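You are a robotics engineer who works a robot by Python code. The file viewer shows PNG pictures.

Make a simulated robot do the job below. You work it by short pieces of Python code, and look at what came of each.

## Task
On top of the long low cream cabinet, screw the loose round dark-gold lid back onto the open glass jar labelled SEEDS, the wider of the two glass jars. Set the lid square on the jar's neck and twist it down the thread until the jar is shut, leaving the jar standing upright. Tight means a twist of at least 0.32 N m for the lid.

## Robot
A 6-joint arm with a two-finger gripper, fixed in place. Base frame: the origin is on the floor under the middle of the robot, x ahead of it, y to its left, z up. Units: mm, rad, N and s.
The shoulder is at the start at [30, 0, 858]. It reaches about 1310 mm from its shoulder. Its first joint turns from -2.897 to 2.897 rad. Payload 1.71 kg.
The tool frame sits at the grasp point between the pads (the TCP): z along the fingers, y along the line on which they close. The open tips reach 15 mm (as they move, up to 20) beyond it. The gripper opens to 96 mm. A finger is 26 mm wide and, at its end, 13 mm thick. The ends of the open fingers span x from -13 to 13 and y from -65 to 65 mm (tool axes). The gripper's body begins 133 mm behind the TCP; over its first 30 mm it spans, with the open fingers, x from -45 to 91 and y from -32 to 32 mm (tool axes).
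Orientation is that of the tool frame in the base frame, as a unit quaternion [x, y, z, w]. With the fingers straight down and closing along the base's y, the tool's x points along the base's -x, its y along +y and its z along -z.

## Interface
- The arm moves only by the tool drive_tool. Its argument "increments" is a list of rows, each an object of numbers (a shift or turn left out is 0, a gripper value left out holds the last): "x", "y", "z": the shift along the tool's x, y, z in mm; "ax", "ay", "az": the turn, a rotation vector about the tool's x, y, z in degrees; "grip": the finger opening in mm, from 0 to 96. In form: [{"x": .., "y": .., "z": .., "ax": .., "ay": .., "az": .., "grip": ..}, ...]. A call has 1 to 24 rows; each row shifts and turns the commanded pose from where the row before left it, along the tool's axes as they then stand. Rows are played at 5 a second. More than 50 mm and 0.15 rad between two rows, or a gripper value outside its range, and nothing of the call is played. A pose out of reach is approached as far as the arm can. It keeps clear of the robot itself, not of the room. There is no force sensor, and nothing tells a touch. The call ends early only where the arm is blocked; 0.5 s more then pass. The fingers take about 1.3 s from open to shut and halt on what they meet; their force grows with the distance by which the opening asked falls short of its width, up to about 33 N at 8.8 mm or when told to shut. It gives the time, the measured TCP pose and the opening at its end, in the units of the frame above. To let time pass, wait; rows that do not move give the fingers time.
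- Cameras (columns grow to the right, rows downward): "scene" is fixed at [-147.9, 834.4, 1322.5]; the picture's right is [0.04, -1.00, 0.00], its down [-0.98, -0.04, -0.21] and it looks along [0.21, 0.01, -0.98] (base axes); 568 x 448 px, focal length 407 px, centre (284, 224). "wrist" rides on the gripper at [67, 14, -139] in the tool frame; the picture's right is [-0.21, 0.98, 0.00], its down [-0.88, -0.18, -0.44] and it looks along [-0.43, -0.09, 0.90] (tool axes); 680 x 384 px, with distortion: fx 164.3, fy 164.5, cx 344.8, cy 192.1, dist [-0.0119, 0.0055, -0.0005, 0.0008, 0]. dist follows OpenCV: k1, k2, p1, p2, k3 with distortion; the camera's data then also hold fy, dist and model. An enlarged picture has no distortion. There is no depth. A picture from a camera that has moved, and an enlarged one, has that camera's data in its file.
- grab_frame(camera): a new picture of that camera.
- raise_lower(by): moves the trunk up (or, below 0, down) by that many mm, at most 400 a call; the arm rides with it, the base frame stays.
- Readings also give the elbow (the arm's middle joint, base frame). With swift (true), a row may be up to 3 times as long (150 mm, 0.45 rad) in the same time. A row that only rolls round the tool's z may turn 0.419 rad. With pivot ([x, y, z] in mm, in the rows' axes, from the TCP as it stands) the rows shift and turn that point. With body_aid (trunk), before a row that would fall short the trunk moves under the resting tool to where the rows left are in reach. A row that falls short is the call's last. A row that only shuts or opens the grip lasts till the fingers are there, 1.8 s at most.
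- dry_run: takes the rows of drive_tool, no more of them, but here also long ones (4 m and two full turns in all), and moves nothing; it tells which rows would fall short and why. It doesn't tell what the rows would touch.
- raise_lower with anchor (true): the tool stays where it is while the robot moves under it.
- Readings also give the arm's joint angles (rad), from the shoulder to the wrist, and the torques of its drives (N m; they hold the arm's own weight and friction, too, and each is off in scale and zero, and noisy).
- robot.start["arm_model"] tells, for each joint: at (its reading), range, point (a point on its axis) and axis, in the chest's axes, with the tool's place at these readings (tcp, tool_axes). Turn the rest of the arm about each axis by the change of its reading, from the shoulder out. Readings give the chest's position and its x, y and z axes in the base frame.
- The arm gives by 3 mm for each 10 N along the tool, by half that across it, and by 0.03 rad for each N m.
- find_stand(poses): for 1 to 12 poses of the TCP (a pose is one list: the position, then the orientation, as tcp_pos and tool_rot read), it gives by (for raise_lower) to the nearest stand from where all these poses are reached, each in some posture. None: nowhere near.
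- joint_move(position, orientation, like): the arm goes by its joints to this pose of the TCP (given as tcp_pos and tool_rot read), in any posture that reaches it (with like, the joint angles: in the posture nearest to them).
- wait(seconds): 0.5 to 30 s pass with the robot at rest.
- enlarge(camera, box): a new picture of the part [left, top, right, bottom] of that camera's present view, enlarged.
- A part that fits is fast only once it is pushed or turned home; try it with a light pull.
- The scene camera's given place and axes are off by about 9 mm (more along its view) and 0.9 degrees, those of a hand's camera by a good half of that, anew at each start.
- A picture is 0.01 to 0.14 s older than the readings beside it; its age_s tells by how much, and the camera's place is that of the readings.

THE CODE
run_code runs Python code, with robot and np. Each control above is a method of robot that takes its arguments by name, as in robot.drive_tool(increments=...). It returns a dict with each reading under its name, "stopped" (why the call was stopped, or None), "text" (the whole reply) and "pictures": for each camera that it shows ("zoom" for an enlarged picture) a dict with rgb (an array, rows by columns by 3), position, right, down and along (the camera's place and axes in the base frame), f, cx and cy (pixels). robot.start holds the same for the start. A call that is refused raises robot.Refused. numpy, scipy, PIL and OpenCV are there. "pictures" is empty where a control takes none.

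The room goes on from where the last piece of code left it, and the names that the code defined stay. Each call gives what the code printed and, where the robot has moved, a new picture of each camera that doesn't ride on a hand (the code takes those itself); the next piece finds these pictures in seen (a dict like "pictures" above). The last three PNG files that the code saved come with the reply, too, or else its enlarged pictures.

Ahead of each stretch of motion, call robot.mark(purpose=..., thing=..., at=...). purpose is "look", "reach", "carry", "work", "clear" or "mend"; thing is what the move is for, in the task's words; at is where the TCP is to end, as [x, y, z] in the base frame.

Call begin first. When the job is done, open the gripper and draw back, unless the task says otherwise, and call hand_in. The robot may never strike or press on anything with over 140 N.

Request:
begin()

```text
The code runs in /workdir/runs/start0.
time: 0.0
tcp_pos: [-281.6, 693.0, 664.6]
tool_rot: [0.0, 1.0, 0.0, 0.001]
opening: 96.2
joint angles: [-1.977, 0.698, 0.0, 2.335, 0.014, 1.564, 1.977]
joint torques: [-1.53, -47.18, 0.3, -20.16, -0.26, 0.06, -0.22]
elbow: [-95.7, 294.6, 1240.1]
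trunk travel left (down, up): [-25.0, 365.0]
chest position: [-13.9, 0.3, 857.0]
chest axes: [[0.9999, 0.0001, 0.0155], [-0.0001, 1.0, -0.0002], [-0.0155, 0.0002, 0.9999]]
at 0 s; pictures: scene
```

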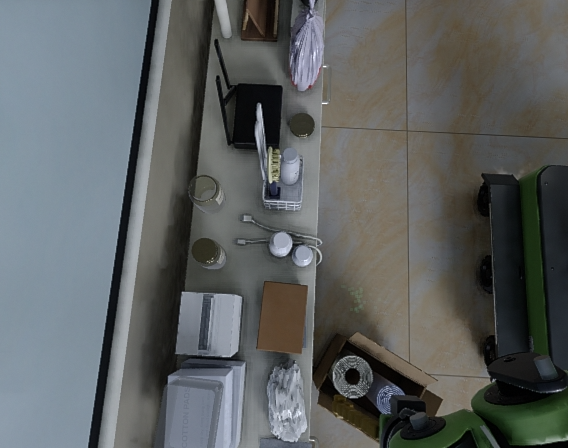

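```python
import json
from PIL import Image
s=robot.start
print({k:v for k,v in s.items() if k not in('pictures',)})
for k,p in s['pictures'].items(): print(k,{a:b for a,b in p.items() if a!='rgb'})
r=robot.enlarge(camera='scene',box=[170,160,250,280]); z1=r['pictures']['zoom']; print({a:b for a,b in z1.items() if a!='rgb'}, z1['rgb'].shape)
Image.fromarray(z1['rgb']).save('z1.png')
r=robot.enlarge(camera='scene',box=[260,90,340,160]); z2=r['pictures']['zoom']
Image.fromarray(z2['rgb']).save('z2.png')
r=robot.grab_frame(camera='wrist'); w=r['pictures']['wrist']; print({a:b for a,b in w.items() if a!='rgb'})
Image.fromarray(w['rgb']).save('w.png')
```

```text
{'stopped': None, 'text': 'time: 0.0\ntcp_pos: [-281.6, 693.0, 664.6]\ntool_rot: [0.0, 1.0, 0.0, 0.001]\nopening: 96.2\njoint angles: [-1.977, 0.698, 0.0, 2.335, 0.014, 1.564, 1.977]\njoint torques: [-1.53, -47.18, 0.3, -20.16, -0.26, 0.06, -0.22]\nelbow: [-95.7, 294.6, 1240.1]\ntrunk travel left (down, up): [-25.0, 365.0]\nchest position: [-13.9, 0.3, 857.0]\nchest axes: [[0.9999, 0.0001, 0.0155], [-0.0001, 1.0, -0.0002], [-0.0155, 0.0002, 0.9999]]', 'time': 0.0, 'tcp_pos': [-281.6, 693.0, 664.6], 'tool_rot': [0.0, 1.0, 0.0, 0.001], 'opening': 96.2, 'joint angles': [-1.977, 0.698, 0.0, 2.335, 0.014, 1.564, 1.977], 'joint torques': [-1.53, -47.18, 0.3, -20.16, -0.26, 0.06, -0.22], 'elbow': [-95.7, 294.6, 1240.1], 'trunk travel left (down, up)': [-25.0, 365.0], 'chest position': [-13.9, 0.3, 857.0], 'chest axes': [[0.9999, 0.0001, 0.0155], [-0.0001, 1.0, -0.0002], [-0.0155, 0.0002, 0.9999]], 'arm_model': {'at': [-1.97676, 0.69848, 0.0, 2.3356, 0.01309, 1.56434, 1.97676], 'range': [[-2.86234, 2.86234], [-0.90757, 1.46608], [0.0, 0.0], [0.48869, 2.9147], [-2.86234, 2.86234], [-2.00713, 2.00713], [-3.00197, 3.00197]], 'point':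 [[40.5, -0.1, -178.3], [43.3, -0.1, -0.3], [7.1, 88.3, 115.0], [-77.5, 294.7, 384.0], [-213.7, 600.2, 67.1], [-253.2, 692.1, 67.7], [-255.2, 692.2, 2.7]], 'axis': [[-0.0155, 0.0002, -0.9999], [0.0, 0.0, 0.0], [0.0, 0.0, 0.0], [0.0, 0.0, 0.0], [-0.3948, 0.9187, 0.0063], [-0.9184, -0.3948, 0.0273], [-0.0301, 0.0009, -0.9996]], 'slides': [False, False, False, False, False, False, False], 'tcp': [-260.8, 692.3, -184.2], 'tool_axes': [[-0.9995, 0.0001, 0.0301], [0.0001, 1.0, 0.0009], [-0.0301, 0.0009, -0.9996]]}}
scene {'position': array([-147.9,  834.4, 1322.5]), 'right': array([ 0.0413, -0.9991,  0.    ]), 'down': array([-0.9764, -0.0404, -0.2123]), 'along': array([ 0.2122,  0.0088, -0.9772]), 'f': 406.8, 'cx': 284.0, 'cy': 224.0, 'age_s': 0.112}
wrist {'position': array([-350.5,  706.1,  805. ]), 'right': array([0.2053, 0.9787, 0.0011]), 'down': array([ 0.8763, -0.1843,  0.4452]), 'along': array([ 0.436 , -0.0904, -0.8954]), 'f': 164.3, 'cx': 344.8, 'cy': 192.1, 'fy': 164.5, 'dist': array([-0.0119,  0.0055, -0.0005,  0.0008,  0.    ]), 'model': 'radial', 'age_s': 0.048}
{'position': array([-147.9,  834.4, 1322.5]), 'right': array([ 0.0413, -0.9991,  0.    ]), 'down': array([-0.9764, -0.0404, -0.2123]), 'along': array([ 0.2122,  0.0088, -0.9772]), 'f': 1518.8, 'cx': 560.3, 'cy': 238.9, 'age_s': 0.112} (448, 568, 3)
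{'position': array([-350.5,  706.1,  805. ]), 'right': array([0.2053, 0.9787, 0.0011]), 'down': array([ 0.8763, -0.1843,  0.4452]), 'along': array([ 0.436 , -0.0904, -0.8954]), 'f': 164.3, 'cx': 344.8, 'cy': 192.1, 'fy': 164.5, 'dist': array([-0.0119,  0.0055, -0.0005,  0.0008,  0.    ]), 'model': 'radial', 'age_s': 0.048}
at 0 s; pictures: z1.png, z2.png, w.png
```

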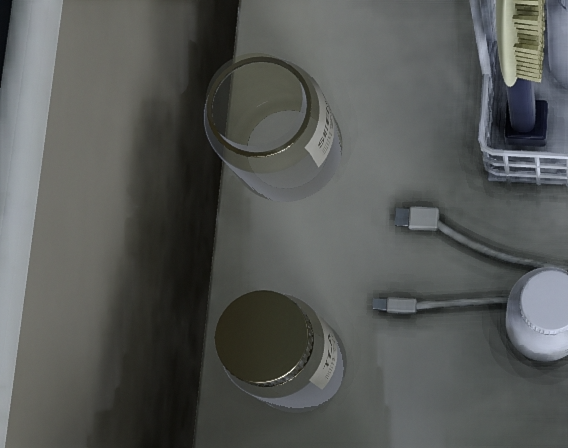

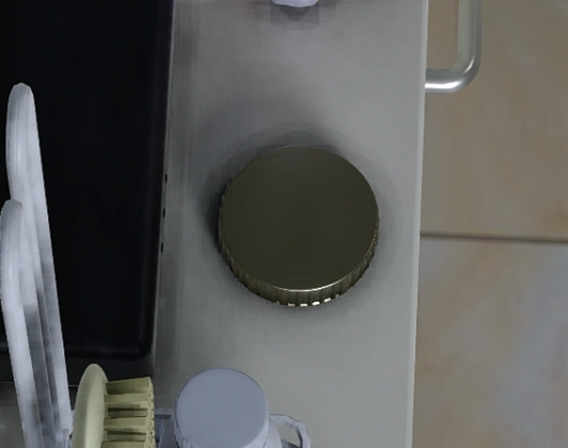

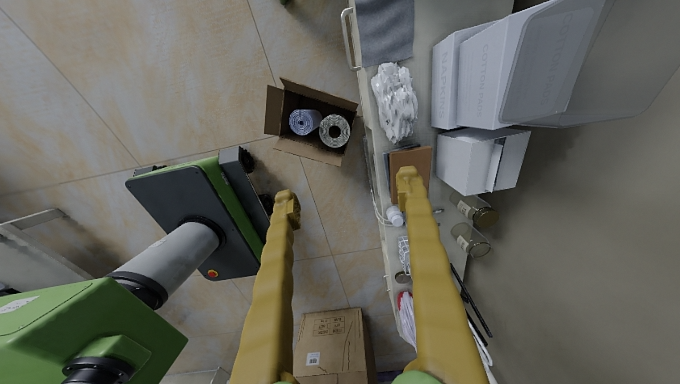

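```python
r=robot.enlarge(camera='wrist',box=[430,180,520,270]); w1=r['pictures']['zoom']; print({a:b for a,b in w1.items() if a!='rgb'}, w1['rgb'].shape)
Image.fromarray(w1['rgb']).save('w1.png')
r=robot.enlarge(camera='wrist',box=[360,220,450,310]); w2=r['pictures']['zoom']; print({a:b for a,b in w2.items() if a!='rgb'})
Image.fromarray(w2['rgb']).save('w2.png')
r=robot.enlarge(camera='scene',box=[175,165,245,220]); z3=r['pictures']['zoom']; print({a:b for a,b in z3.items() if a!='rgb'})
Image.fromarray(z3['rgb']).save('z3.png')
print({a:b for a,b in z2.items() if a!='rgb'})
```

```text
{'position': array([-350.5,  706.1,  805. ]), 'right': array([0.2053, 0.9787, 0.0011]), 'down': array([ 0.8763, -0.1843,  0.4452]), 'along': array([ 0.436 , -0.0904, -0.8954]), 'f': 699.9, 'cx': -216.5, 'cy': 51.4, 'age_s': 0.048} (385, 680, 3)
{'position': array([-350.5,  706.1,  805. ]), 'right': array([0.2053, 0.9787, 0.0011]), 'down': array([ 0.8763, -0.1843,  0.4452]), 'along': array([ 0.436 , -0.0904, -0.8954]), 'f': 697.4, 'cx': 83.2, 'cy': -118.5, 'age_s': 0.048}
{'position': array([-147.9,  834.4, 1322.5]), 'right': array([ 0.0413, -0.9991,  0.    ]), 'down': array([-0.9764, -0.0404, -0.2123]), 'along': array([ 0.2122,  0.0088, -0.9772]), 'f': 3301.1, 'cx': 884.5, 'cy': 479.6, 'age_s': 0.112}
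{'position': array([-147.9,  834.4, 1322.5]), 'right': array([ 0.0413, -0.9991,  0.    ]), 'down': array([-0.9764, -0.0404, -0.2123]), 'along': array([ 0.2122,  0.0088, -0.9772]), 'f': 2603.7, 'cx': 181.6, 'cy': 857.6, 'age_s': 0.112}
at 0 s; pictures: w1.png, w2.png, z3.png
```

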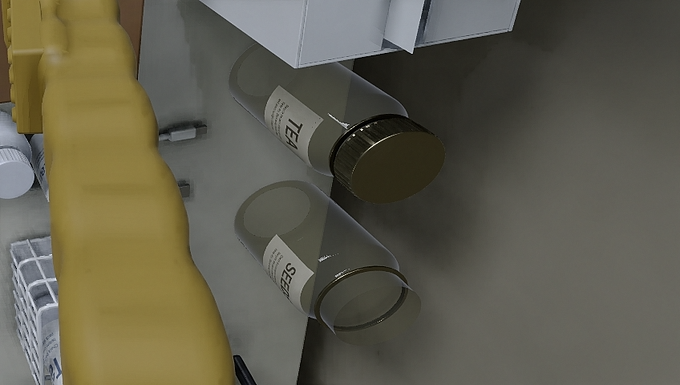

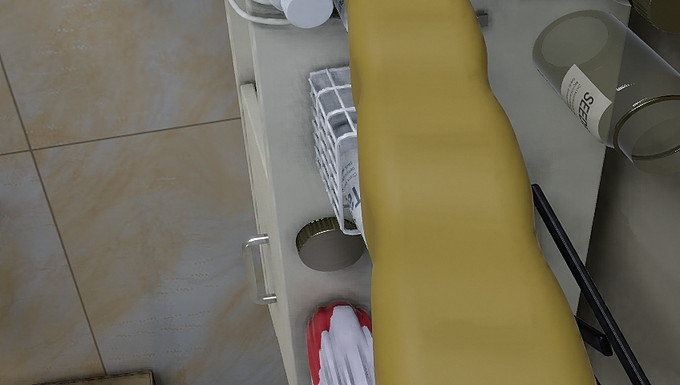

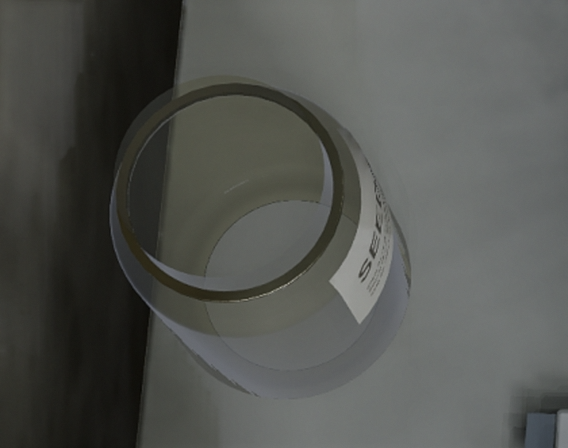

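```python
import cv2
from scipy.spatial.transform import Rotation as Rot
def ray(p,u,v):
    if 'dist' in p:
        K=np.array([[p['f'],0,p['cx']],[0,p.get('fy',p['f']),p['cy']],[0,0,1.]])
        a,b=cv2.undistortPoints(np.array([[[u,v]]],float),K,np.array(p['dist'],float))[0,0]
    else:
        a=(u-p['cx'])/p['f']; b=(v-p['cy'])/p['f']
    d=a*np.array(p['right'])+b*np.array(p['down'])+np.array(p['along'])
    return np.array(p['position'],float), d/np.linalg.norm(d)
def tri(*rs):
    A=np.zeros((3,3));b=np.zeros(3)
    for o,d in rs:
        M=np.eye(3)-np.outer(d,d);A+=M;b+=M@o
    x=np.linalg.solve(A,b)
    return x,[np.linalg.norm(np.cross(x-o,d)) for o,d in rs]
def onz(p,u,v,z):
    o,d=ray(p,u,v); return o+d*(z-o[2])/d[2]
def proj(p,X):
    X=np.atleast_2d(X)-np.array(p['position'])
    c=np.stack([X@p['right'],X@p['down'],X@p['along']],1)
    if 'dist' in p:
        K=np.array([[p['f'],0,p['cx']],[0,p.get('fy',p['f']),p['cy']],[0,0,1.]])
        return cv2.projectPoints(c,np.zeros(3),np.zeros(3),K,np.array(p['dist'],float))[0][:,0]
    return np.stack([p['f']*c[:,0]/c[:,2]+p['cx'],p['f']*c[:,1]/c[:,2]+p['cy']],1)
print('ring',tri(ray(z3,230,193),ray(w1,362,299)))
print('jar bottom',tri(ray(z3,290,286),ray(w1,274,214)))
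print('tea lid',tri(ray(z1,261,337),ray(w1,398,167)))
print('lid top',tri(ray(z2,299,218),ray(w2,332,250)))
print('usb1',tri(ray(z1,373,304),ray(w1,206,130)))
print('usb2',tri(ray(z1,395,217),ray(w1,190,188)))
Image.fromarray(robot.enlarge(camera='scene',box=[170,0,350,280])['pictures']['zoom']['rgb']).save('a.png')
Image.fromarray(robot.enlarge(camera='wrist',box=[455,225,500,265])['pictures']['zoom']['rgb']).save('b.png')
Image.fromarray(robot.enlarge(camera='scene',box=[200,20,340,140])['pictures']['zoom']['rgb']).save('c.png')
```

```text
ring (array([ 117.98992925, 1034.26296177,  430.22401624]), [np.float64(4.967206455672117), np.float64(4.967206455672181)])
jar bottom (array([ 119.00435857, 1033.20137961,  332.76408868]), [np.float64(3.3492325316356073), np.float64(3.3492325316355456)])
tea lid (array([ -27.52549441, 1014.23171175,  459.08109014]), [np.float64(3.7961157149616316), np.float64(3.796115714961713)])
lid top (array([329.15304396, 812.63272758, 345.91613747]), [np.float64(6.300982817819422), np.float64(6.300982817819535)])
usb1 (array([ 14.61288198, 967.39492821, 339.32724837]), [np.float64(3.836096459009809), np.float64(3.836096459009541)])
usb2 (array([ 73.87948082, 958.357263  , 336.11747951]), [np.float64(5.169724734660864), np.float64(5.169724734661148)])
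at 0 s; pictures: a.png, b.png, c.png
```

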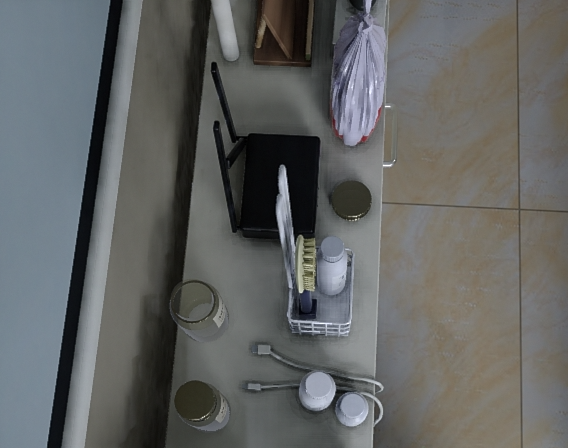

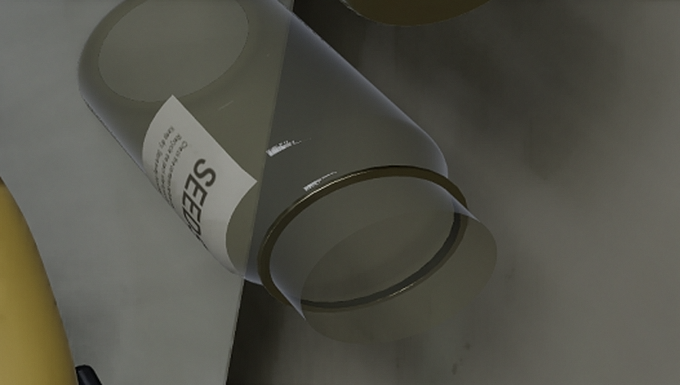

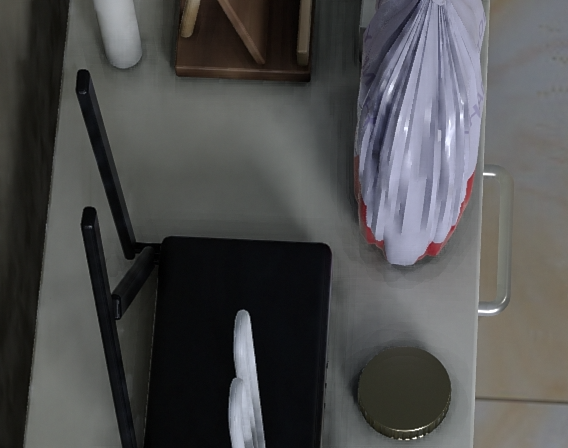

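```python
S0=robot.grab_frame(camera='scene')['pictures']['scene']; W0=w
def save(p,name,scale=2,gamma=0.7):
    im=p['rgb'] if isinstance(p,dict) else p
    im=(255*(im/255.)**gamma).astype(np.uint8)
    im=cv2.resize(im,None,fx=scale,fy=scale,interpolation=cv2.INTER_CUBIC)
    Image.fromarray(im).save(name)
save(S0,'a.png',2); save(W0,'b.png',2)
for u,v in[(213,0),(200,150),(186,260)]: print(onz(S0,u,v,330))
for u,v in[(326,0),(318,200),(313,330)]: print(onz(S0,u,v,330))
print(onz(w1,355,60,330),onz(w1,297,384,330))
```

```text
[ 708.85538952 1071.38847138  330.        ]
[ 255.29042354 1069.63222675  330.        ]
[ -32.46208534 1079.45148361  330.        ]
[722.09052804 751.21348611 330.        ]
[133.23834766 759.9935373  330.        ]
[-185.65433604  764.27650048  330.        ]
[ -22.23036916 1083.56912053  330.        ] [ 347.05323473 1081.68003825  330.        ]
at 0 s; pictures: a.png, b.png
```

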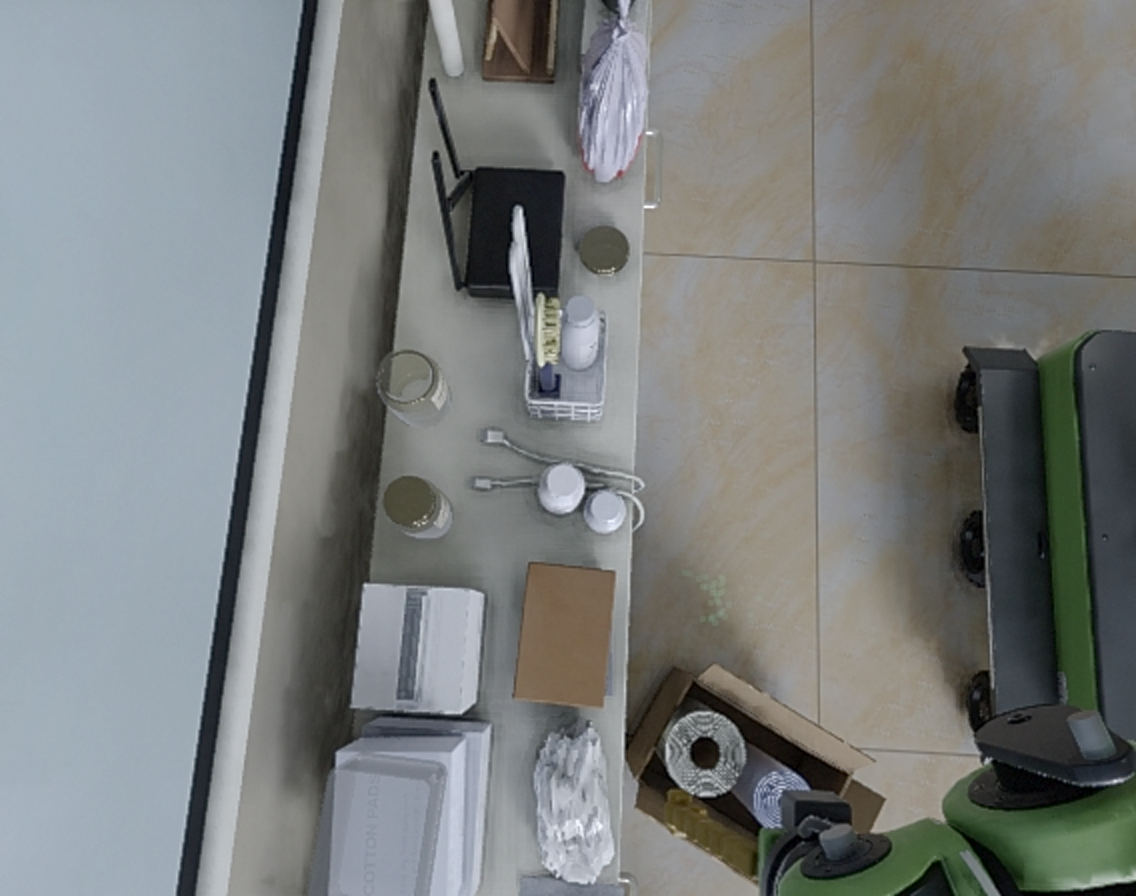

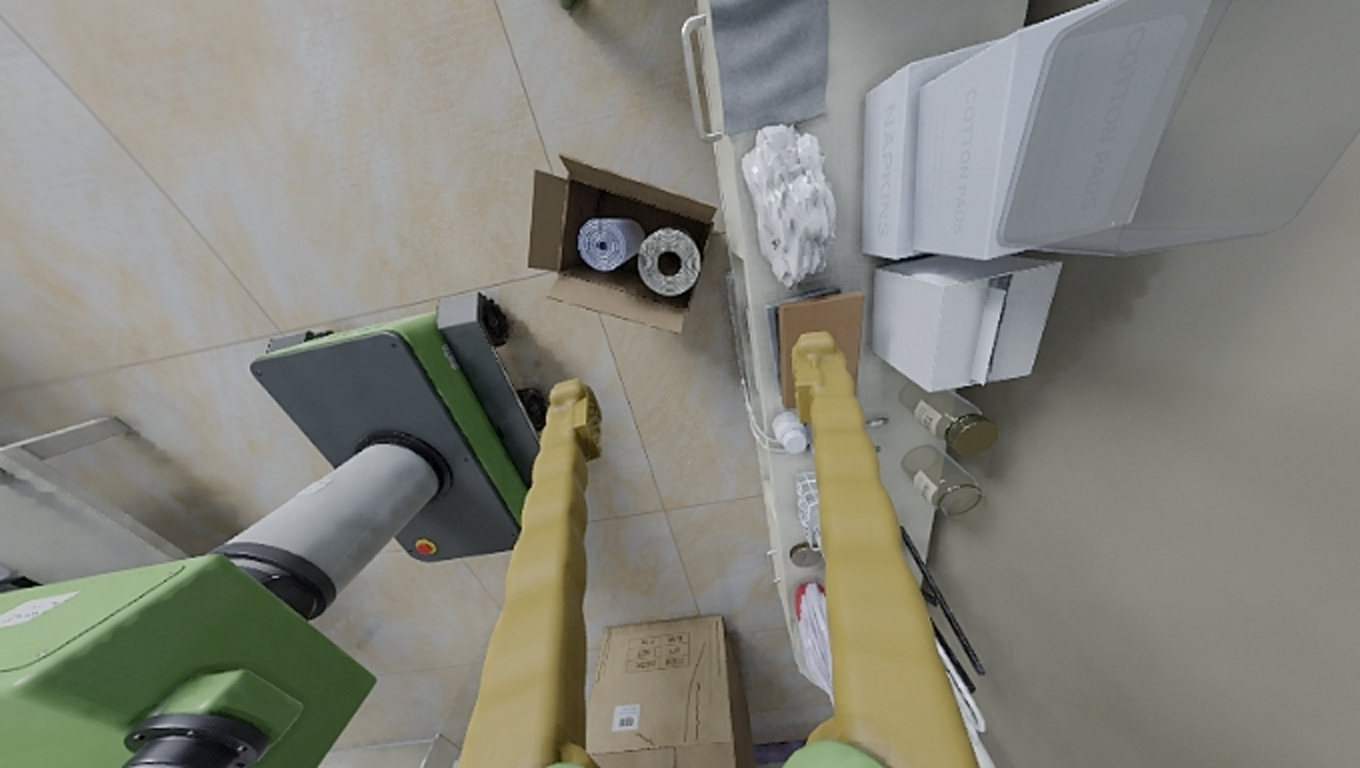

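```python
def Ryaw(yaw_deg):
    # tool down; yaw = CCW angle from the start orientation
    return Rot.from_euler('z',yaw_deg,degrees=True)*Rot.from_quat([0,1,0,0])
for pos in ([118,1034,445],[118,1034,480],[118,1034,520],[118,1045,440],[329,812,340]):
    for yaw in (0,):
        print(pos,yaw,robot.find_stand(poses=[pos+list(Ryaw(yaw).as_quat())])['text'])
cur={'p':np.array(s['tcp_pos']),'R':Rot.from_quat(s['tool_rot'])}
def row_between(p0,R0,p1,R1):
    d=R0.inv().apply(np.array(p1)-np.array(p0)); rv=np.degrees((R0.inv()*R1).as_rotvec())
    return dict(x=float(d[0]),y=float(d[1]),z=float(d[2]),ax=float(rv[0]),ay=float(rv[1]),az=float(rv[2]))
r=robot.dry_run(increments=[row_between(cur['p'],cur['R'],[329,812,500],Ryaw(0)),row_between([329,812,500],Ryaw(0),[329,812,340],Ryaw(0)),row_between([329,812,340],Ryaw(0),[118,1034,500],Ryaw(0)),row_between([118,1034,500],Ryaw(0),[118,1034,440],Ryaw(0))])
print(r)
for u,v in [(161,85),(131,300),(150,85),(119,300)]:
    o,d=ray(S0,u,v); print(d/-d[2])
```

```text
[118, 1034, 445] 0 by: None
[118, 1034, 480] 0 by: None
[118, 1034, 520] 0 by: None
[118, 1045, 440] 0 by: None
[329, 812, 340] 0 by: 0.0
{'stopped': None, 'text': 'would fall short: row 3, 4 (row 3: joint 2 at its end (1 is at the shoulder); short by 14.0 mm and 0.0 rad; no clear posture reaches the last pose from here; it does with the tool turned by [0.367, 0.367, 0.0] rad about the base axes; with body_aid the robot looks for a place from which the rows are in reach)', 'would fall short': 'row 3, 4 (row 3: joint 2 at its end (1 is at the shoulder); short by 14.0 mm and 0.0 rad; no clear posture reaches the last pose from here; it does with the tool turned by [0.367, 0.367, 0.0] rad about the base axes; with body_aid the robot looks for a place from which the rows are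 in reach)', 'pictures': {}}
[ 0.589548    0.35891104 -1.        ]
[ 0.01401553  0.37076785 -1.        ]
[ 0.58831354  0.3887742  -1.        ]
[ 0.01281744  0.39975109 -1.        ]
at 0 s; pictures: scene
```

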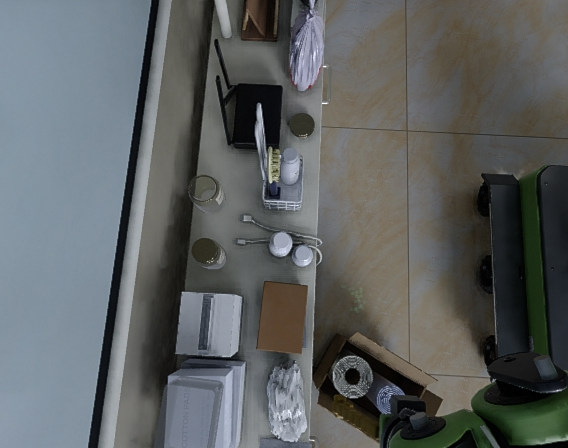

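```python
for z in (400,440,470,500,550):
    out=[]
    for y in (940,960,980,990,1000,1010,1020,1030):
        out.append((y,robot.find_stand(poses=[[118,y,z]+list(Ryaw(0).as_quat())])['by']))
    print(z,out)
for tgt in ([118,1034,440],[118,1034,480],[118,1000,440],[118,980,440]):
    r=robot.dry_run(increments=[row_between(cur['p'],cur['R'],[118,900,500],Ryaw(0)),row_between([118,900,500],Ryaw(0),tgt,Ryaw(0))]); print(tgt,r['text'])
```

```text
400 [(940, 0.0), (960, 0.0), (980, None), (990, None), (1000, None), (1010, None), (1020, None), (1030, None)]
440 [(940, 0.0), (960, 0.0), (980, 0.0), (990, None), (1000, None), (1010, None), (1020, None), (1030, None)]
470 [(940, 0.0), (960, 0.0), (980, 0.0), (990, 0.0), (1000, None), (1010, None), (1020, None), (1030, None)]
500 [(940, 0.0), (960, 0.0), (980, 0.0), (990, 0.0), (1000, None), (1010, None), (1020, None), (1030, None)]
550 [(940, 0.0), (960, 0.0), (980, 0.0), (990, 0.0), (1000, 0.0), (1010, None), (1020, None), (1030, None)]
[118, 1034, 440] would fall short: row 2 (row 2: joint 2 at its end (1 is at the shoulder); short by 32.0 mm and 0.0 rad; no clear posture reaches the last pose from here; it does with the tool turned by [0.367, 0.367, 0.0] rad about the base axes; with body_aid the robot looks for a place from which the rows are in reach)
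[118, 1034, 480] would fall short: row 2 (row 2: joint 2 at its end (1 is at the shoulder); short by 15.0 mm and 0.0 rad; no clear posture reaches the last pose from here; it does with the tool turned by [0.262, 0.0, 0.0] rad about the base axes; with body_aid the robot looks for a place from which the rows are in reach)
[118, 1000, 440] every row is in reach
[118, 980, 440] every row is in reach
at 0 s; pictures: scene
```

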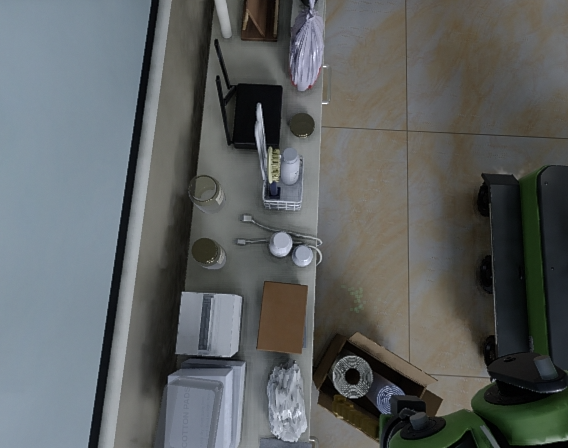

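```python
from scipy.spatial.transform import Slerp
from scipy.interpolate import CubicSpline
def Rt(yaw,tilt=0): return Rot.from_euler('x',tilt,degrees=True)*Ryaw(yaw)
def plan(wps,vmax=40.,wmax=0.13,grip=None,nmin=3,start=None):
    # smooth eased path through way points [(p,R),...]
    st=start or cur
    P=[np.array(st['p'],float)]+[np.array(w[0],float) for w in wps]; Rs=[st['R']]+[w[1] for w in wps]
    seg=[max(np.linalg.norm(P[i+1]-P[i])/vmax,(Rs[i].inv()*Rs[i+1]).magnitude()/wmax,1e-3) for i in range(len(P)-1)]
    T=np.concatenate([[0],np.cumsum(seg)])
    n=max(nmin,int(np.ceil(T[-1]))+2)
    v=np.ones(n); 
    if n>=5: v[0]=v[-1]=0.33; v[1]=v[-2]=0.72
    elif n>=3: v[0]=v[-1]=0.5
    t=np.cumsum(v)/v.sum()*T[-1]; t[-1]=T[-1]
    sl=Slerp(T,Rot.concatenate(Rs))
    pos=np.stack([np.interp(t,T,[p[k] for p in P]) for k in range(3)],1)
    rows=[];p0,R0=P[0],Rs[0]
    for i in range(n):
        R1=sl(min(t[i],T[-1])); rows.append(row_between(p0,R0,pos[i],R1)); p0,R0=pos[i],R1
    if grip is not None: rows[0]['grip']=grip
    return rows,P[-1],Rs[-1]
log=[]
def show(r):
    Rm=Rot.from_quat(r['tool_rot'])
    print('t',r['time'],'stopped',r['stopped'],'tcp',r['tcp_pos'],'err',np.round(np.array(r['tcp_pos'])-cur['p'],1),'rot err(deg, base)',np.round(np.degrees((Rm*cur['R'].inv()).as_rotvec()),2),'open',r['opening'])
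    print('  q',r['joint angles'],'tau',r['joint torques'],'trunk',r['trunk travel left (down, up)'])
    log.append(r)
def go(wps,**k):
    rows,p,R=plan(wps,**k)
    assert len(rows)<=24,len(rows)
    d=robot.dry_run(increments=rows)
    if 'every row' not in d['text']: print(d['text']); raise RuntimeError('short')
    r=robot.drive_tool(increments=rows); cur['p']=p; cur['R']=R; show(r); return r
def wr(): return robot.grab_frame(camera='wrist')['pictures']['wrist']
def zoom(cam,box): return robot.enlarge(camera=cam,box=[int(round(b)) for b in box])['pictures']['zoom']
robot.mark(purpose='reach',thing='glass jar labelled SEEDS',at=[70,800,690])
r=go([([70,800,690],Rt(90,25))])
print(r['text'])
W1=wr(); save(W1,'a.png',2)
```

```text
would fall short: row 5, 6, 7, 8, 9, 10, 11, 12, 13, 14, 15 (row 5: the arm would meet the robot's body; short by 27.0 mm and 0.122 rad; another posture of the arm reaches the last pose; with body_aid the robot looks for a place from which the rows are in reach)
Traceback (most recent call last):
  File "code7", line 37, in <module>
    r=go([([70,800,690],Rt(90,25))])
  File "code7", line 32, in go
    if 'every row' not in d['text']: print(d['text']); raise RuntimeError('short')
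                                                       ^^^^^^^^^^^^^^^^^^^^^^^^^^^
RuntimeError: short
at 0 s; pictures: scene
```

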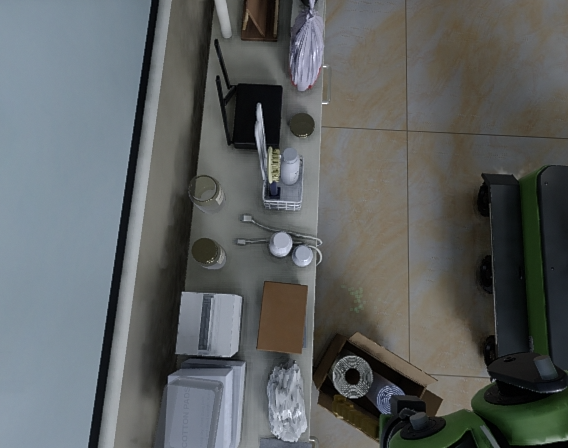

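```python
def dry(wps):
    rows=[];p0,R0=cur['p'],cur['R']
    for p,R in wps:
        rows.append(row_between(p0,R0,p,R));p0,R0=np.array(p,float),R
    return robot.dry_run(increments=rows)['text']
P=[110,985,455]
print('ccw',dry([([110,900,600],Rt(0)),(P,Rt(0))]+[(P,Rt(a)) for a in range(15,271,15)]))
print('cw',dry([([110,900,600],Rt(0)),(P,Rt(0))]+[(P,Rt(a)) for a in range(-15,-121,-15)]))
for yaw in (90,0,-80):
  for tl in (0,10,20,30):
    print(yaw,tl,dry([([70,800,690],Rt(yaw,0)),([70,800,690],Rt(yaw,tl))])[:150])
```

```text
ccw would fall short: row 20 (row 20: joint 6 at its end (1 is at the shoulder); short by 1.0 mm and 0.227 rad; no clear posture reaches the last pose from here; it does with the tool turned by [0.192, 0.192, 0.0] rad about the base axes; with body_aid the robot looks for a place from which the rows are in reach)
cw would fall short: row 9, 10 (row 9: joint 6 at its end (1 is at the shoulder); short by 1.0 mm and 0.314 rad; another posture of the arm reaches the last pose; with body_aid the robot looks for a place from which the rows are in reach)
90 0 every row is in reach
90 10 every row is in reach
90 20 every row is in reach
90 30 every row is in reach
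0 0 every row is in reach
0 10 every row is in reach
0 20 every row is in reach
0 30 every row is in reach
-80 0 every row is in reach
-80 10 every row is in reach
-80 20 every row is in reach
-80 30 every row is in reach
at 0 s; pictures: scene
```

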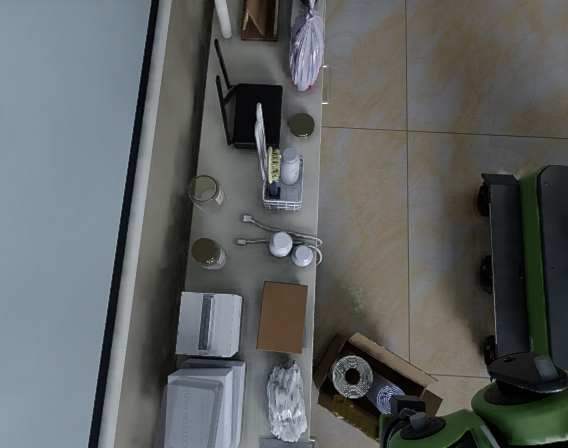

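```python
robot.mark(purpose='reach',thing='glass jar labelled SEEDS',at=[70,810,690])
r=go([([-100,775,680],Rt(48,4)),([70,810,690],Rt(90,22))])
print(r['text'])
W1=wr(); save(W1,'a.png',2)
```

```text
t 4.4 stopped None tcp [64.4, 809.9, 690.8] err [-5.6 -0.1  0.8] rot err(deg, base) [ 0.1   0.11 -0.14] open 96.2
  q [-1.541, 0.637, 0.0, 2.381, 0.0, 1.185, -0.03] tau [-0.86, -45.09, -0.28, -20.47, -0.35, -0.48, -0.27] trunk [-25.0, 365.0]
time: 4.4
tcp_pos: [64.4, 809.9, 690.8]
tool_rot: [-0.693, 0.695, 0.136, 0.135]
opening: 96.2
joint angles: [-1.541, 0.637, 0.0, 2.381, 0.0, 1.185, -0.03]
joint torques: [-0.86, -45.09, -0.28, -20.47, -0.35, -0.48, -0.27]
elbow: [38.6, 297.0, 1258.9]
joints allow a turn about the tool's z of: [2.967, -2.967]
trunk travel left (down, up): [-25.0, 365.0]
chest position: [12.6, 0.8, 859.0]
chest axes: [[0.9999, 0.0001, -0.0147], [-0.0001, 1.0, -0.0003], [0.0147, 0.0003, 0.9999]]
at 4 s; pictures: scene, a.png
```

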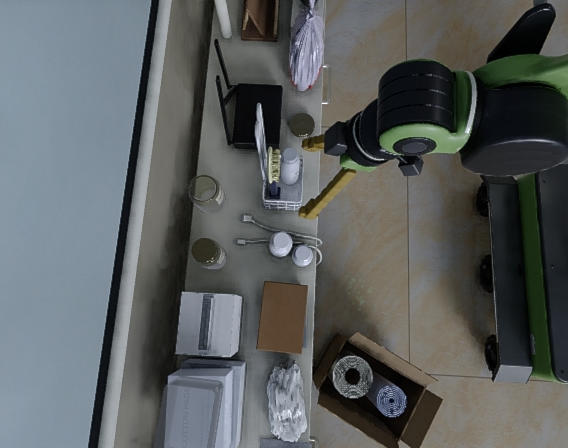

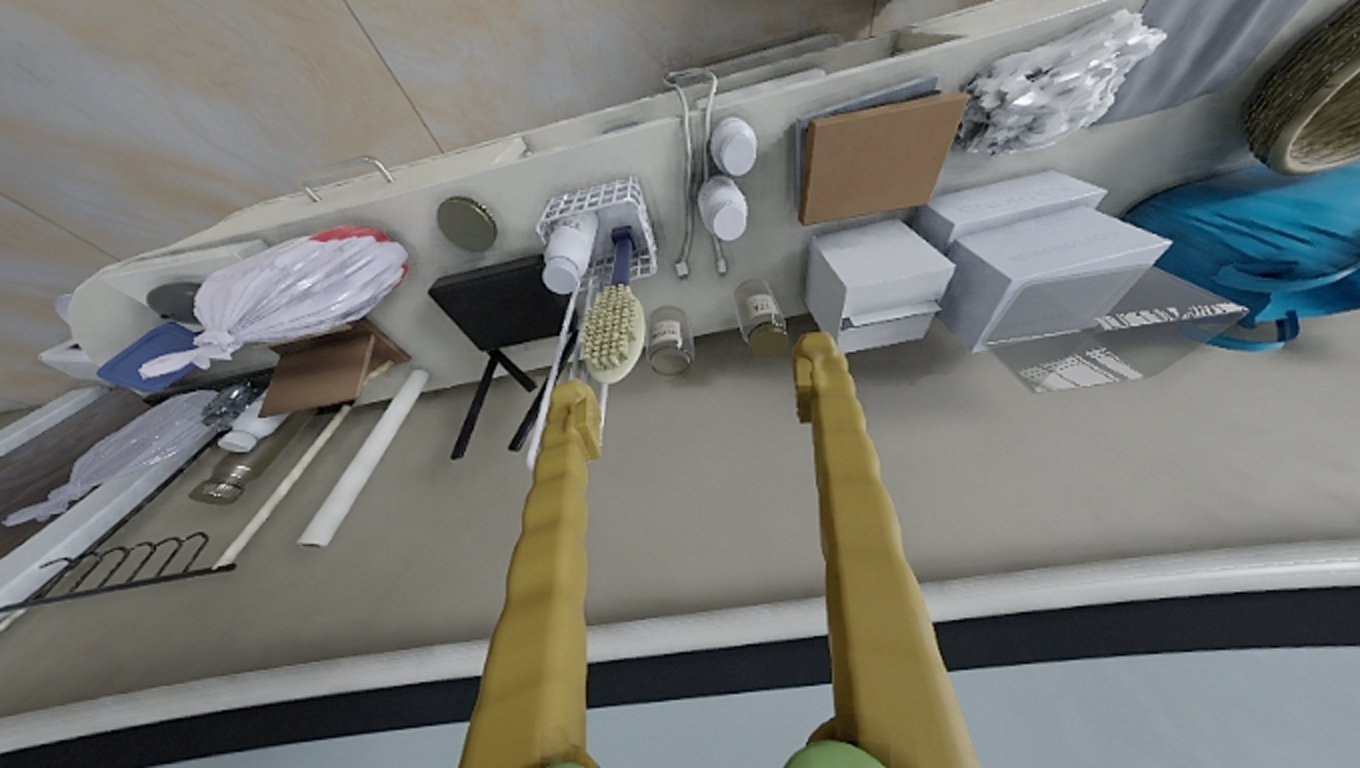

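```python
S1=seen['scene']
print({a:b for a,b in W1.items() if a!='rgb'})
def yz(r1,r2):
    (o1,d1),(o2,d2)=r1,r2
    A=np.array([[d1[1],-d2[1]],[d1[2],-d2[2]]]); t=np.linalg.solve(A,(o2-o1)[1:]); return o1+t[0]*d1,o2+t[1]*d2
print('bar low',yz(ray(S0,141,224),ray(W1,350,309)))
print('bar/black',yz(ray(S0,130,224),ray(W1,350,324)))
print('black/screen',yz(ray(S0,122,224),ray(W1,350,342)))
A1=zoom('wrist',[250,120,360,250]); save(A1,'a.png',2,0.8)
A2=zoom('scene',[230,90,330,220]); save(A2,'b.png',2,0.8)
A3=zoom('wrist',[315,145,360,195]); save(A3,'c.png',2,0.8)
```

```text
{'position': array([ 49. , 692.9, 794.8]), 'right': array([-0.9782,  0.1919,  0.0794]), 'down': array([0.1867, 0.6449, 0.7411]), 'along': array([ 0.0911,  0.7398, -0.6667]), 'f': 164.3, 'cx': 344.8, 'cy': 192.1, 'fy': 164.5, 'dist': array([-0.0119,  0.0055, -0.0005,  0.0008,  0.    ]), 'model': 'radial', 'age_s': 0.04}
bar low (array([ -33.24816468, 1043.19763555,  755.74257005]), array([ 105.26059715, 1043.19763555,  755.74257005]))
bar/black (array([ -37.99782577, 1050.78991187,  776.13494938]), array([ 108.67624314, 1050.78991187,  776.13494938]))
black/screen (array([ -43.06097327, 1052.20019758,  799.14329039]), array([ 111.30521849, 1052.20019758,  799.14329039]))
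at 4 s; pictures: a.png, b.png, c.png
```

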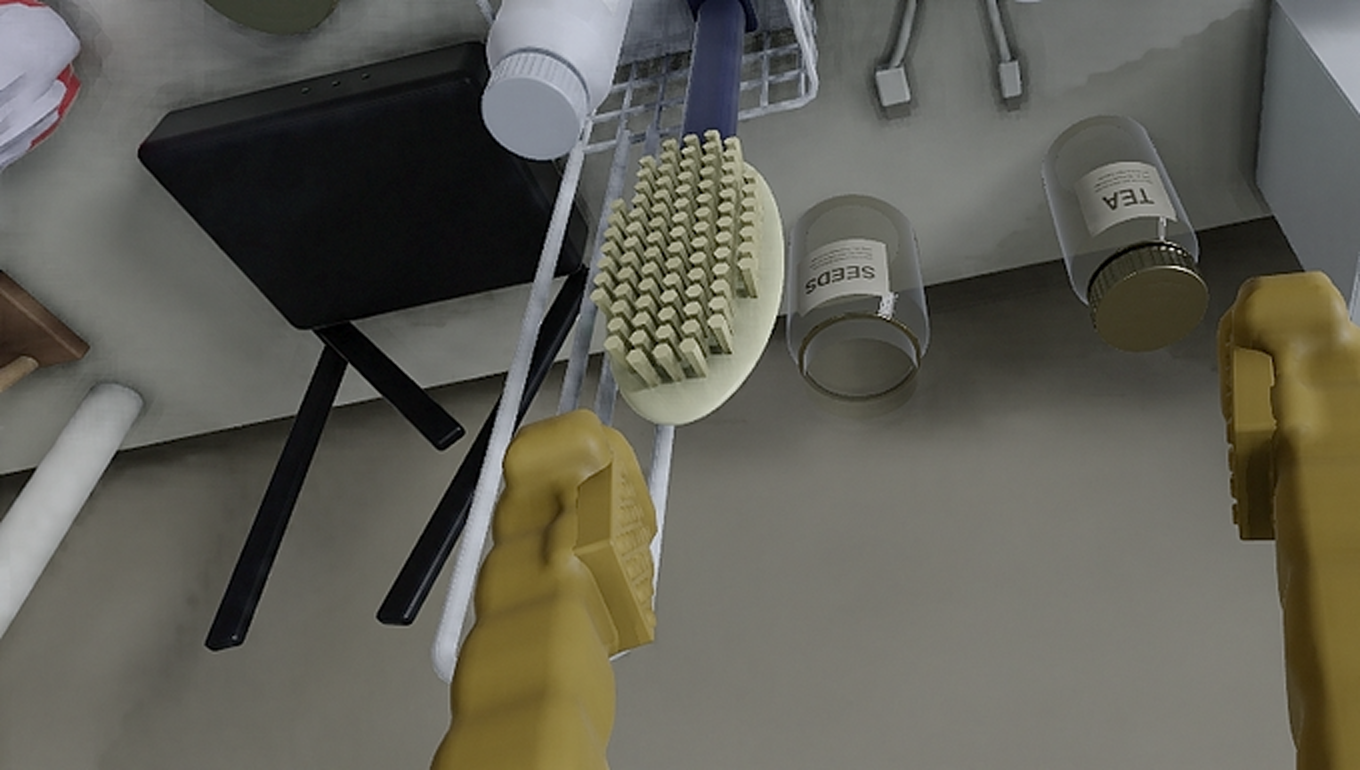

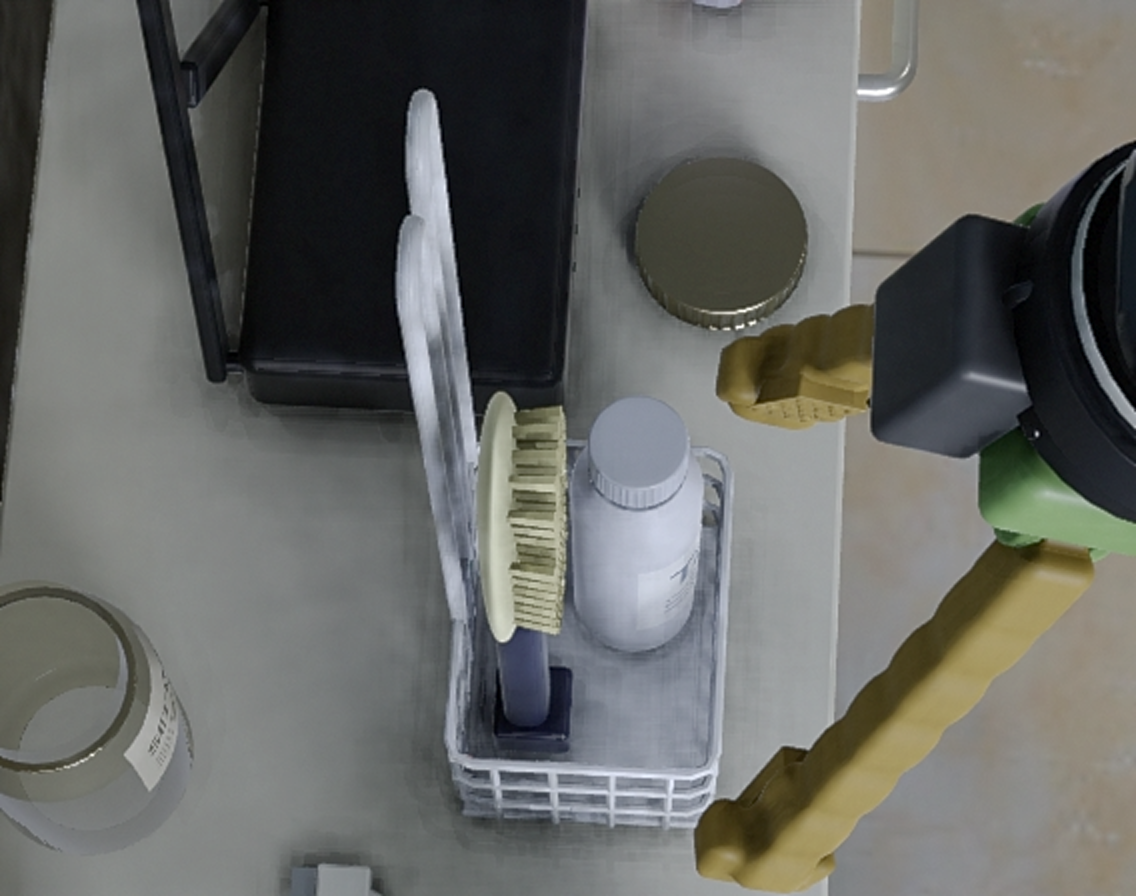

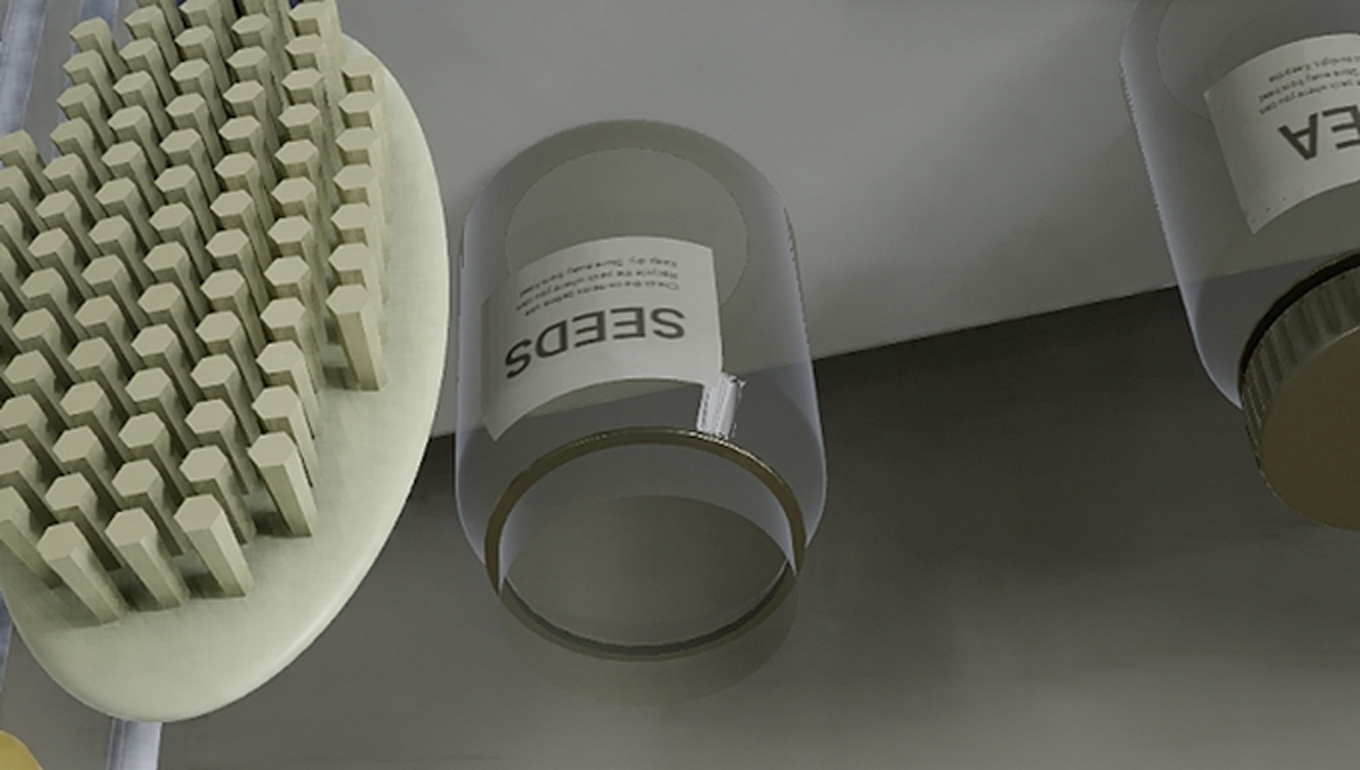

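```python
def T(name,*a):
    x,e=tri(*[ray(p,u,v) for p,u,v in a]); print(name,np.round(x,1),np.round(e,1)); return x
T('brush top',(A1,668/2,422/2),(A2,500/2,398/2))
T('hanger1 top',(A1,448/2,675/2),(A2,422/2,96/2))
T('hanger2 top',(A1,625/2,650/2),(A2,412/2,222/2))
T('bottle top',(A1,535/2,113/2),(A2,638/2,442/2))
T('usb2',(A1,896/2,112/2),(z1,395,217))
T('usb1',(A1,1014/2,106/2),(z1,373,304))
T('ring',(A3,646/2,544/2),(z3,230,193))
T('ring ww',(A3,646/2,544/2),(w1,362,299))
T('usb2 ww',(A1,896/2,112/2),(w1,190,188))
T('usb1 ww',(A1,1014/2,106/2),(w1,206,130))
T('tea',(A1,1150/2,308/2),(z1,261,337))
T('tea ww',(A1,1150/2,308/2),(w1,398,167))
T('lid',(W1,464/2,224/2),(z2,299,218))
T('lid ww',(W1,464/2,224/2),(w2,332,250))
T('antenna near',(A1,397/2,615/2),(S0,436/2,155/2))
T('antenna far',(A1,224/2,642/2),(S0,433/2,82/2))
for nm,(u,v) in dict(bl=(465,812),br=(700,825)).items(): print('basket foot',nm,onz(A2,u/2,v/2,330))
print('router',onz(A2,255/2,402/2,330),onz(A2,560/2,412/2,330))
A4=zoom('scene',[340,40,500,200]); save(A4,'a.png',2,0.6)
A5=zoom('wrist',[190,70,290,150]); save(A5,'b.png',2,0.8)
```

```text
brush top [143.1 872.7 616. ] [5.3 5.3]
hanger1 top [204.8 894.7 667.7] [3.5 3.5]
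hanger2 top [162.2 895.3 671. ] [9. 9.]
bottle top [181.1 835.1 502.8] [2.4 2.4]
usb2 [ 74.1 952.7 346.7] [0.1 0.1]
usb1 [ 15.  962.9 348.4] [0.4 0.4]
ring [ 116.3 1027.7  440.2] [1.5 1.5]
ring ww [ 117.2 1039.4  428.1] [0.7 0.7]
usb2 ww [ 75.  963.7 330.8] [1.6 1.6]
usb1 ww [ 13.7 970.7 337.1] [1. 1.]
tea [ -26.  1010.2  464.1] [0.3 0.3]
tea ww [ -28.1 1018.3  456.6] [0.9 0.9]
lid [320.  808.  364.1] [2.3 2.3]
lid ww [332.4 817.2 340.9] [2.3 2.3]
antenna near [308.4 989.6 575.8] [5.1 5.1]
antenna far [ 401.2 1002.6  563.5] [5.5 5.5]
basket foot bl [107.3451759 892.7383139 330.       ]
basket foot br [105.99557684 806.78827188 330.        ]
router [263.63230445 980.1198357  330.        ] [264.36861662 864.91730975 330.        ]
at 4 s; pictures: a.png, b.png
```

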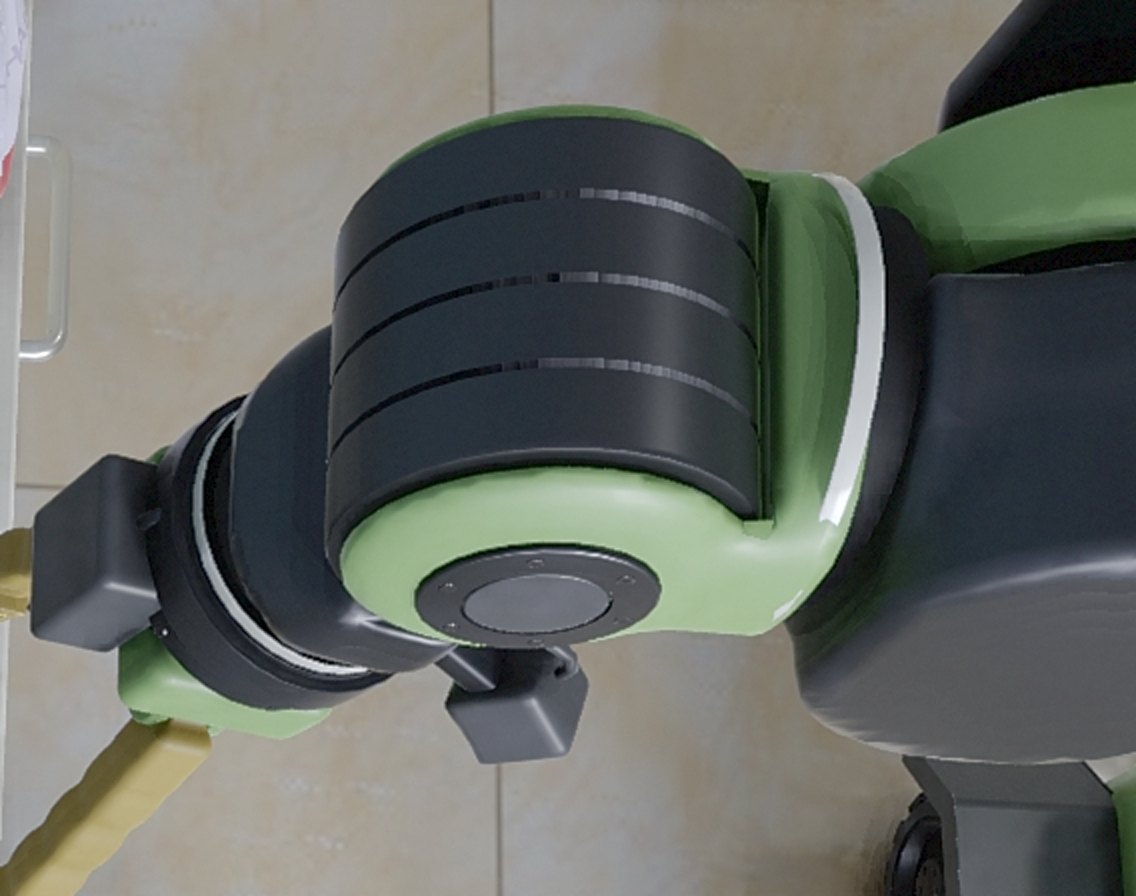

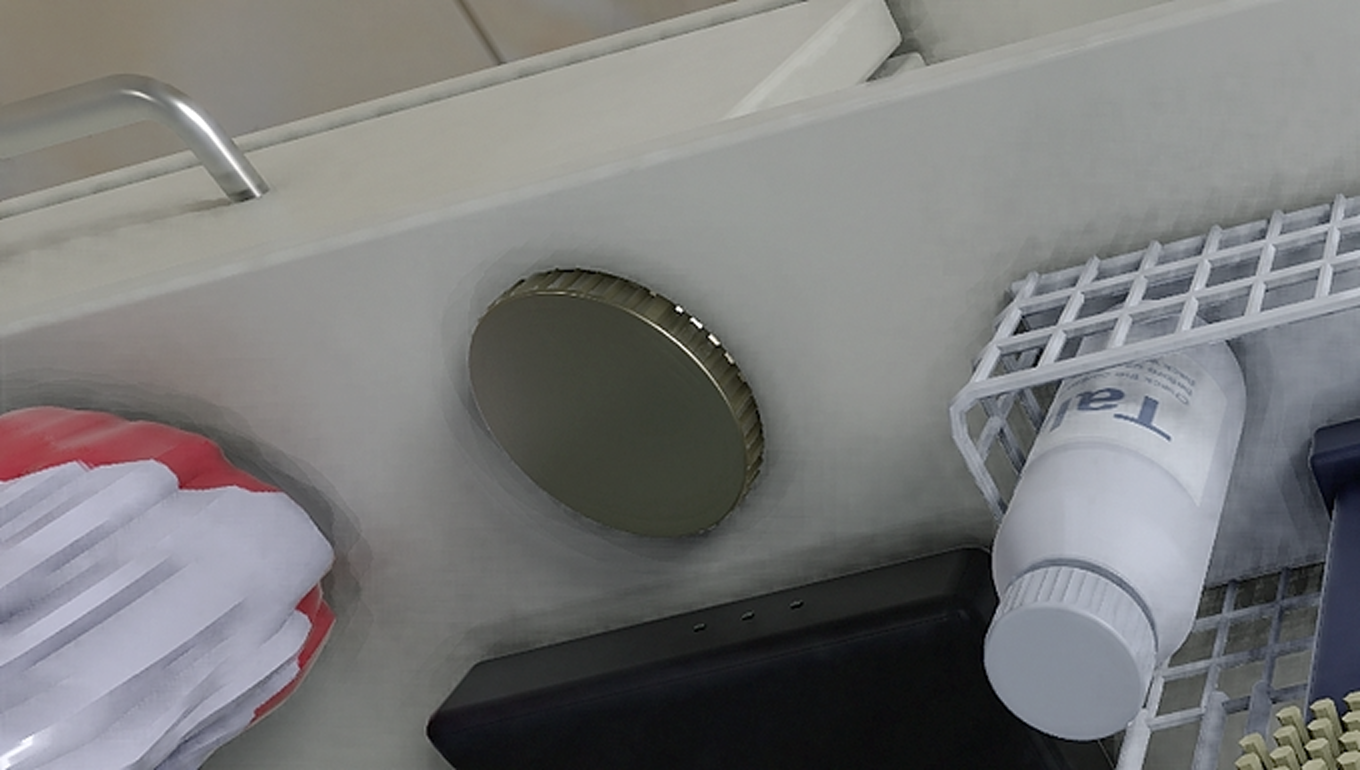

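```python
def tiles(cam,box,tw,th):
    out=[]
    for v in np.arange(box[1],box[3],th):
        for u in np.arange(box[0],box[2],tw):
            out.append(zoom(cam,[u,v,min(u+tw,679 if cam=='wrist' else 567),min(v+th,383 if cam=='wrist' else 447)]))
    return out
views=[]
def snap(box=(120,0,570,256)):
    f=robot.grab_frame(camera='wrist'); p=f['pictures']['wrist']
    views.append(dict(full=p,tiles=tiles('wrist',box,113,64),tcp=np.array(log[-1]['tcp_pos']),rot=log[-1]['tool_rot'])); return p
snap((200,20,530,230))
ST=tiles('scene',(170,90,340,380),90,72)
def Rl(yaw,tilt=0): return Ryaw(yaw)*Rot.from_euler('y',-tilt,degrees=True)
print(dry([([35,900,660],Rl(65,25)),([60,965,590],Rl(50,25)),([118,1036,410],Rl(50,25))]))
robot.mark(purpose='reach',thing='glass jar labelled SEEDS',at=[62,968,585])
r=go([([38,900,660],Rl(64,24)),([62,968,585],Rl(50,25))])
W2=snap((120,0,570,320)); save(W2,'a.png',2)
```

```text
every row is in reach
t 6.7 stopped None tcp [56.3, 967.5, 587.3] err [-5.7 -0.5  2.3] rot err(deg, base) [ 0.26  0.15 -0.01] open 96.2
  q [-1.632, 1.045, 0.0, 2.262, -0.325, 1.257, 0.808] tau [-2.03, -57.46, -0.17, -21.8, -0.63, -0.29, -0.21] trunk [-25.0, 365.0]
at 7 s; pictures: scene, a.png
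```

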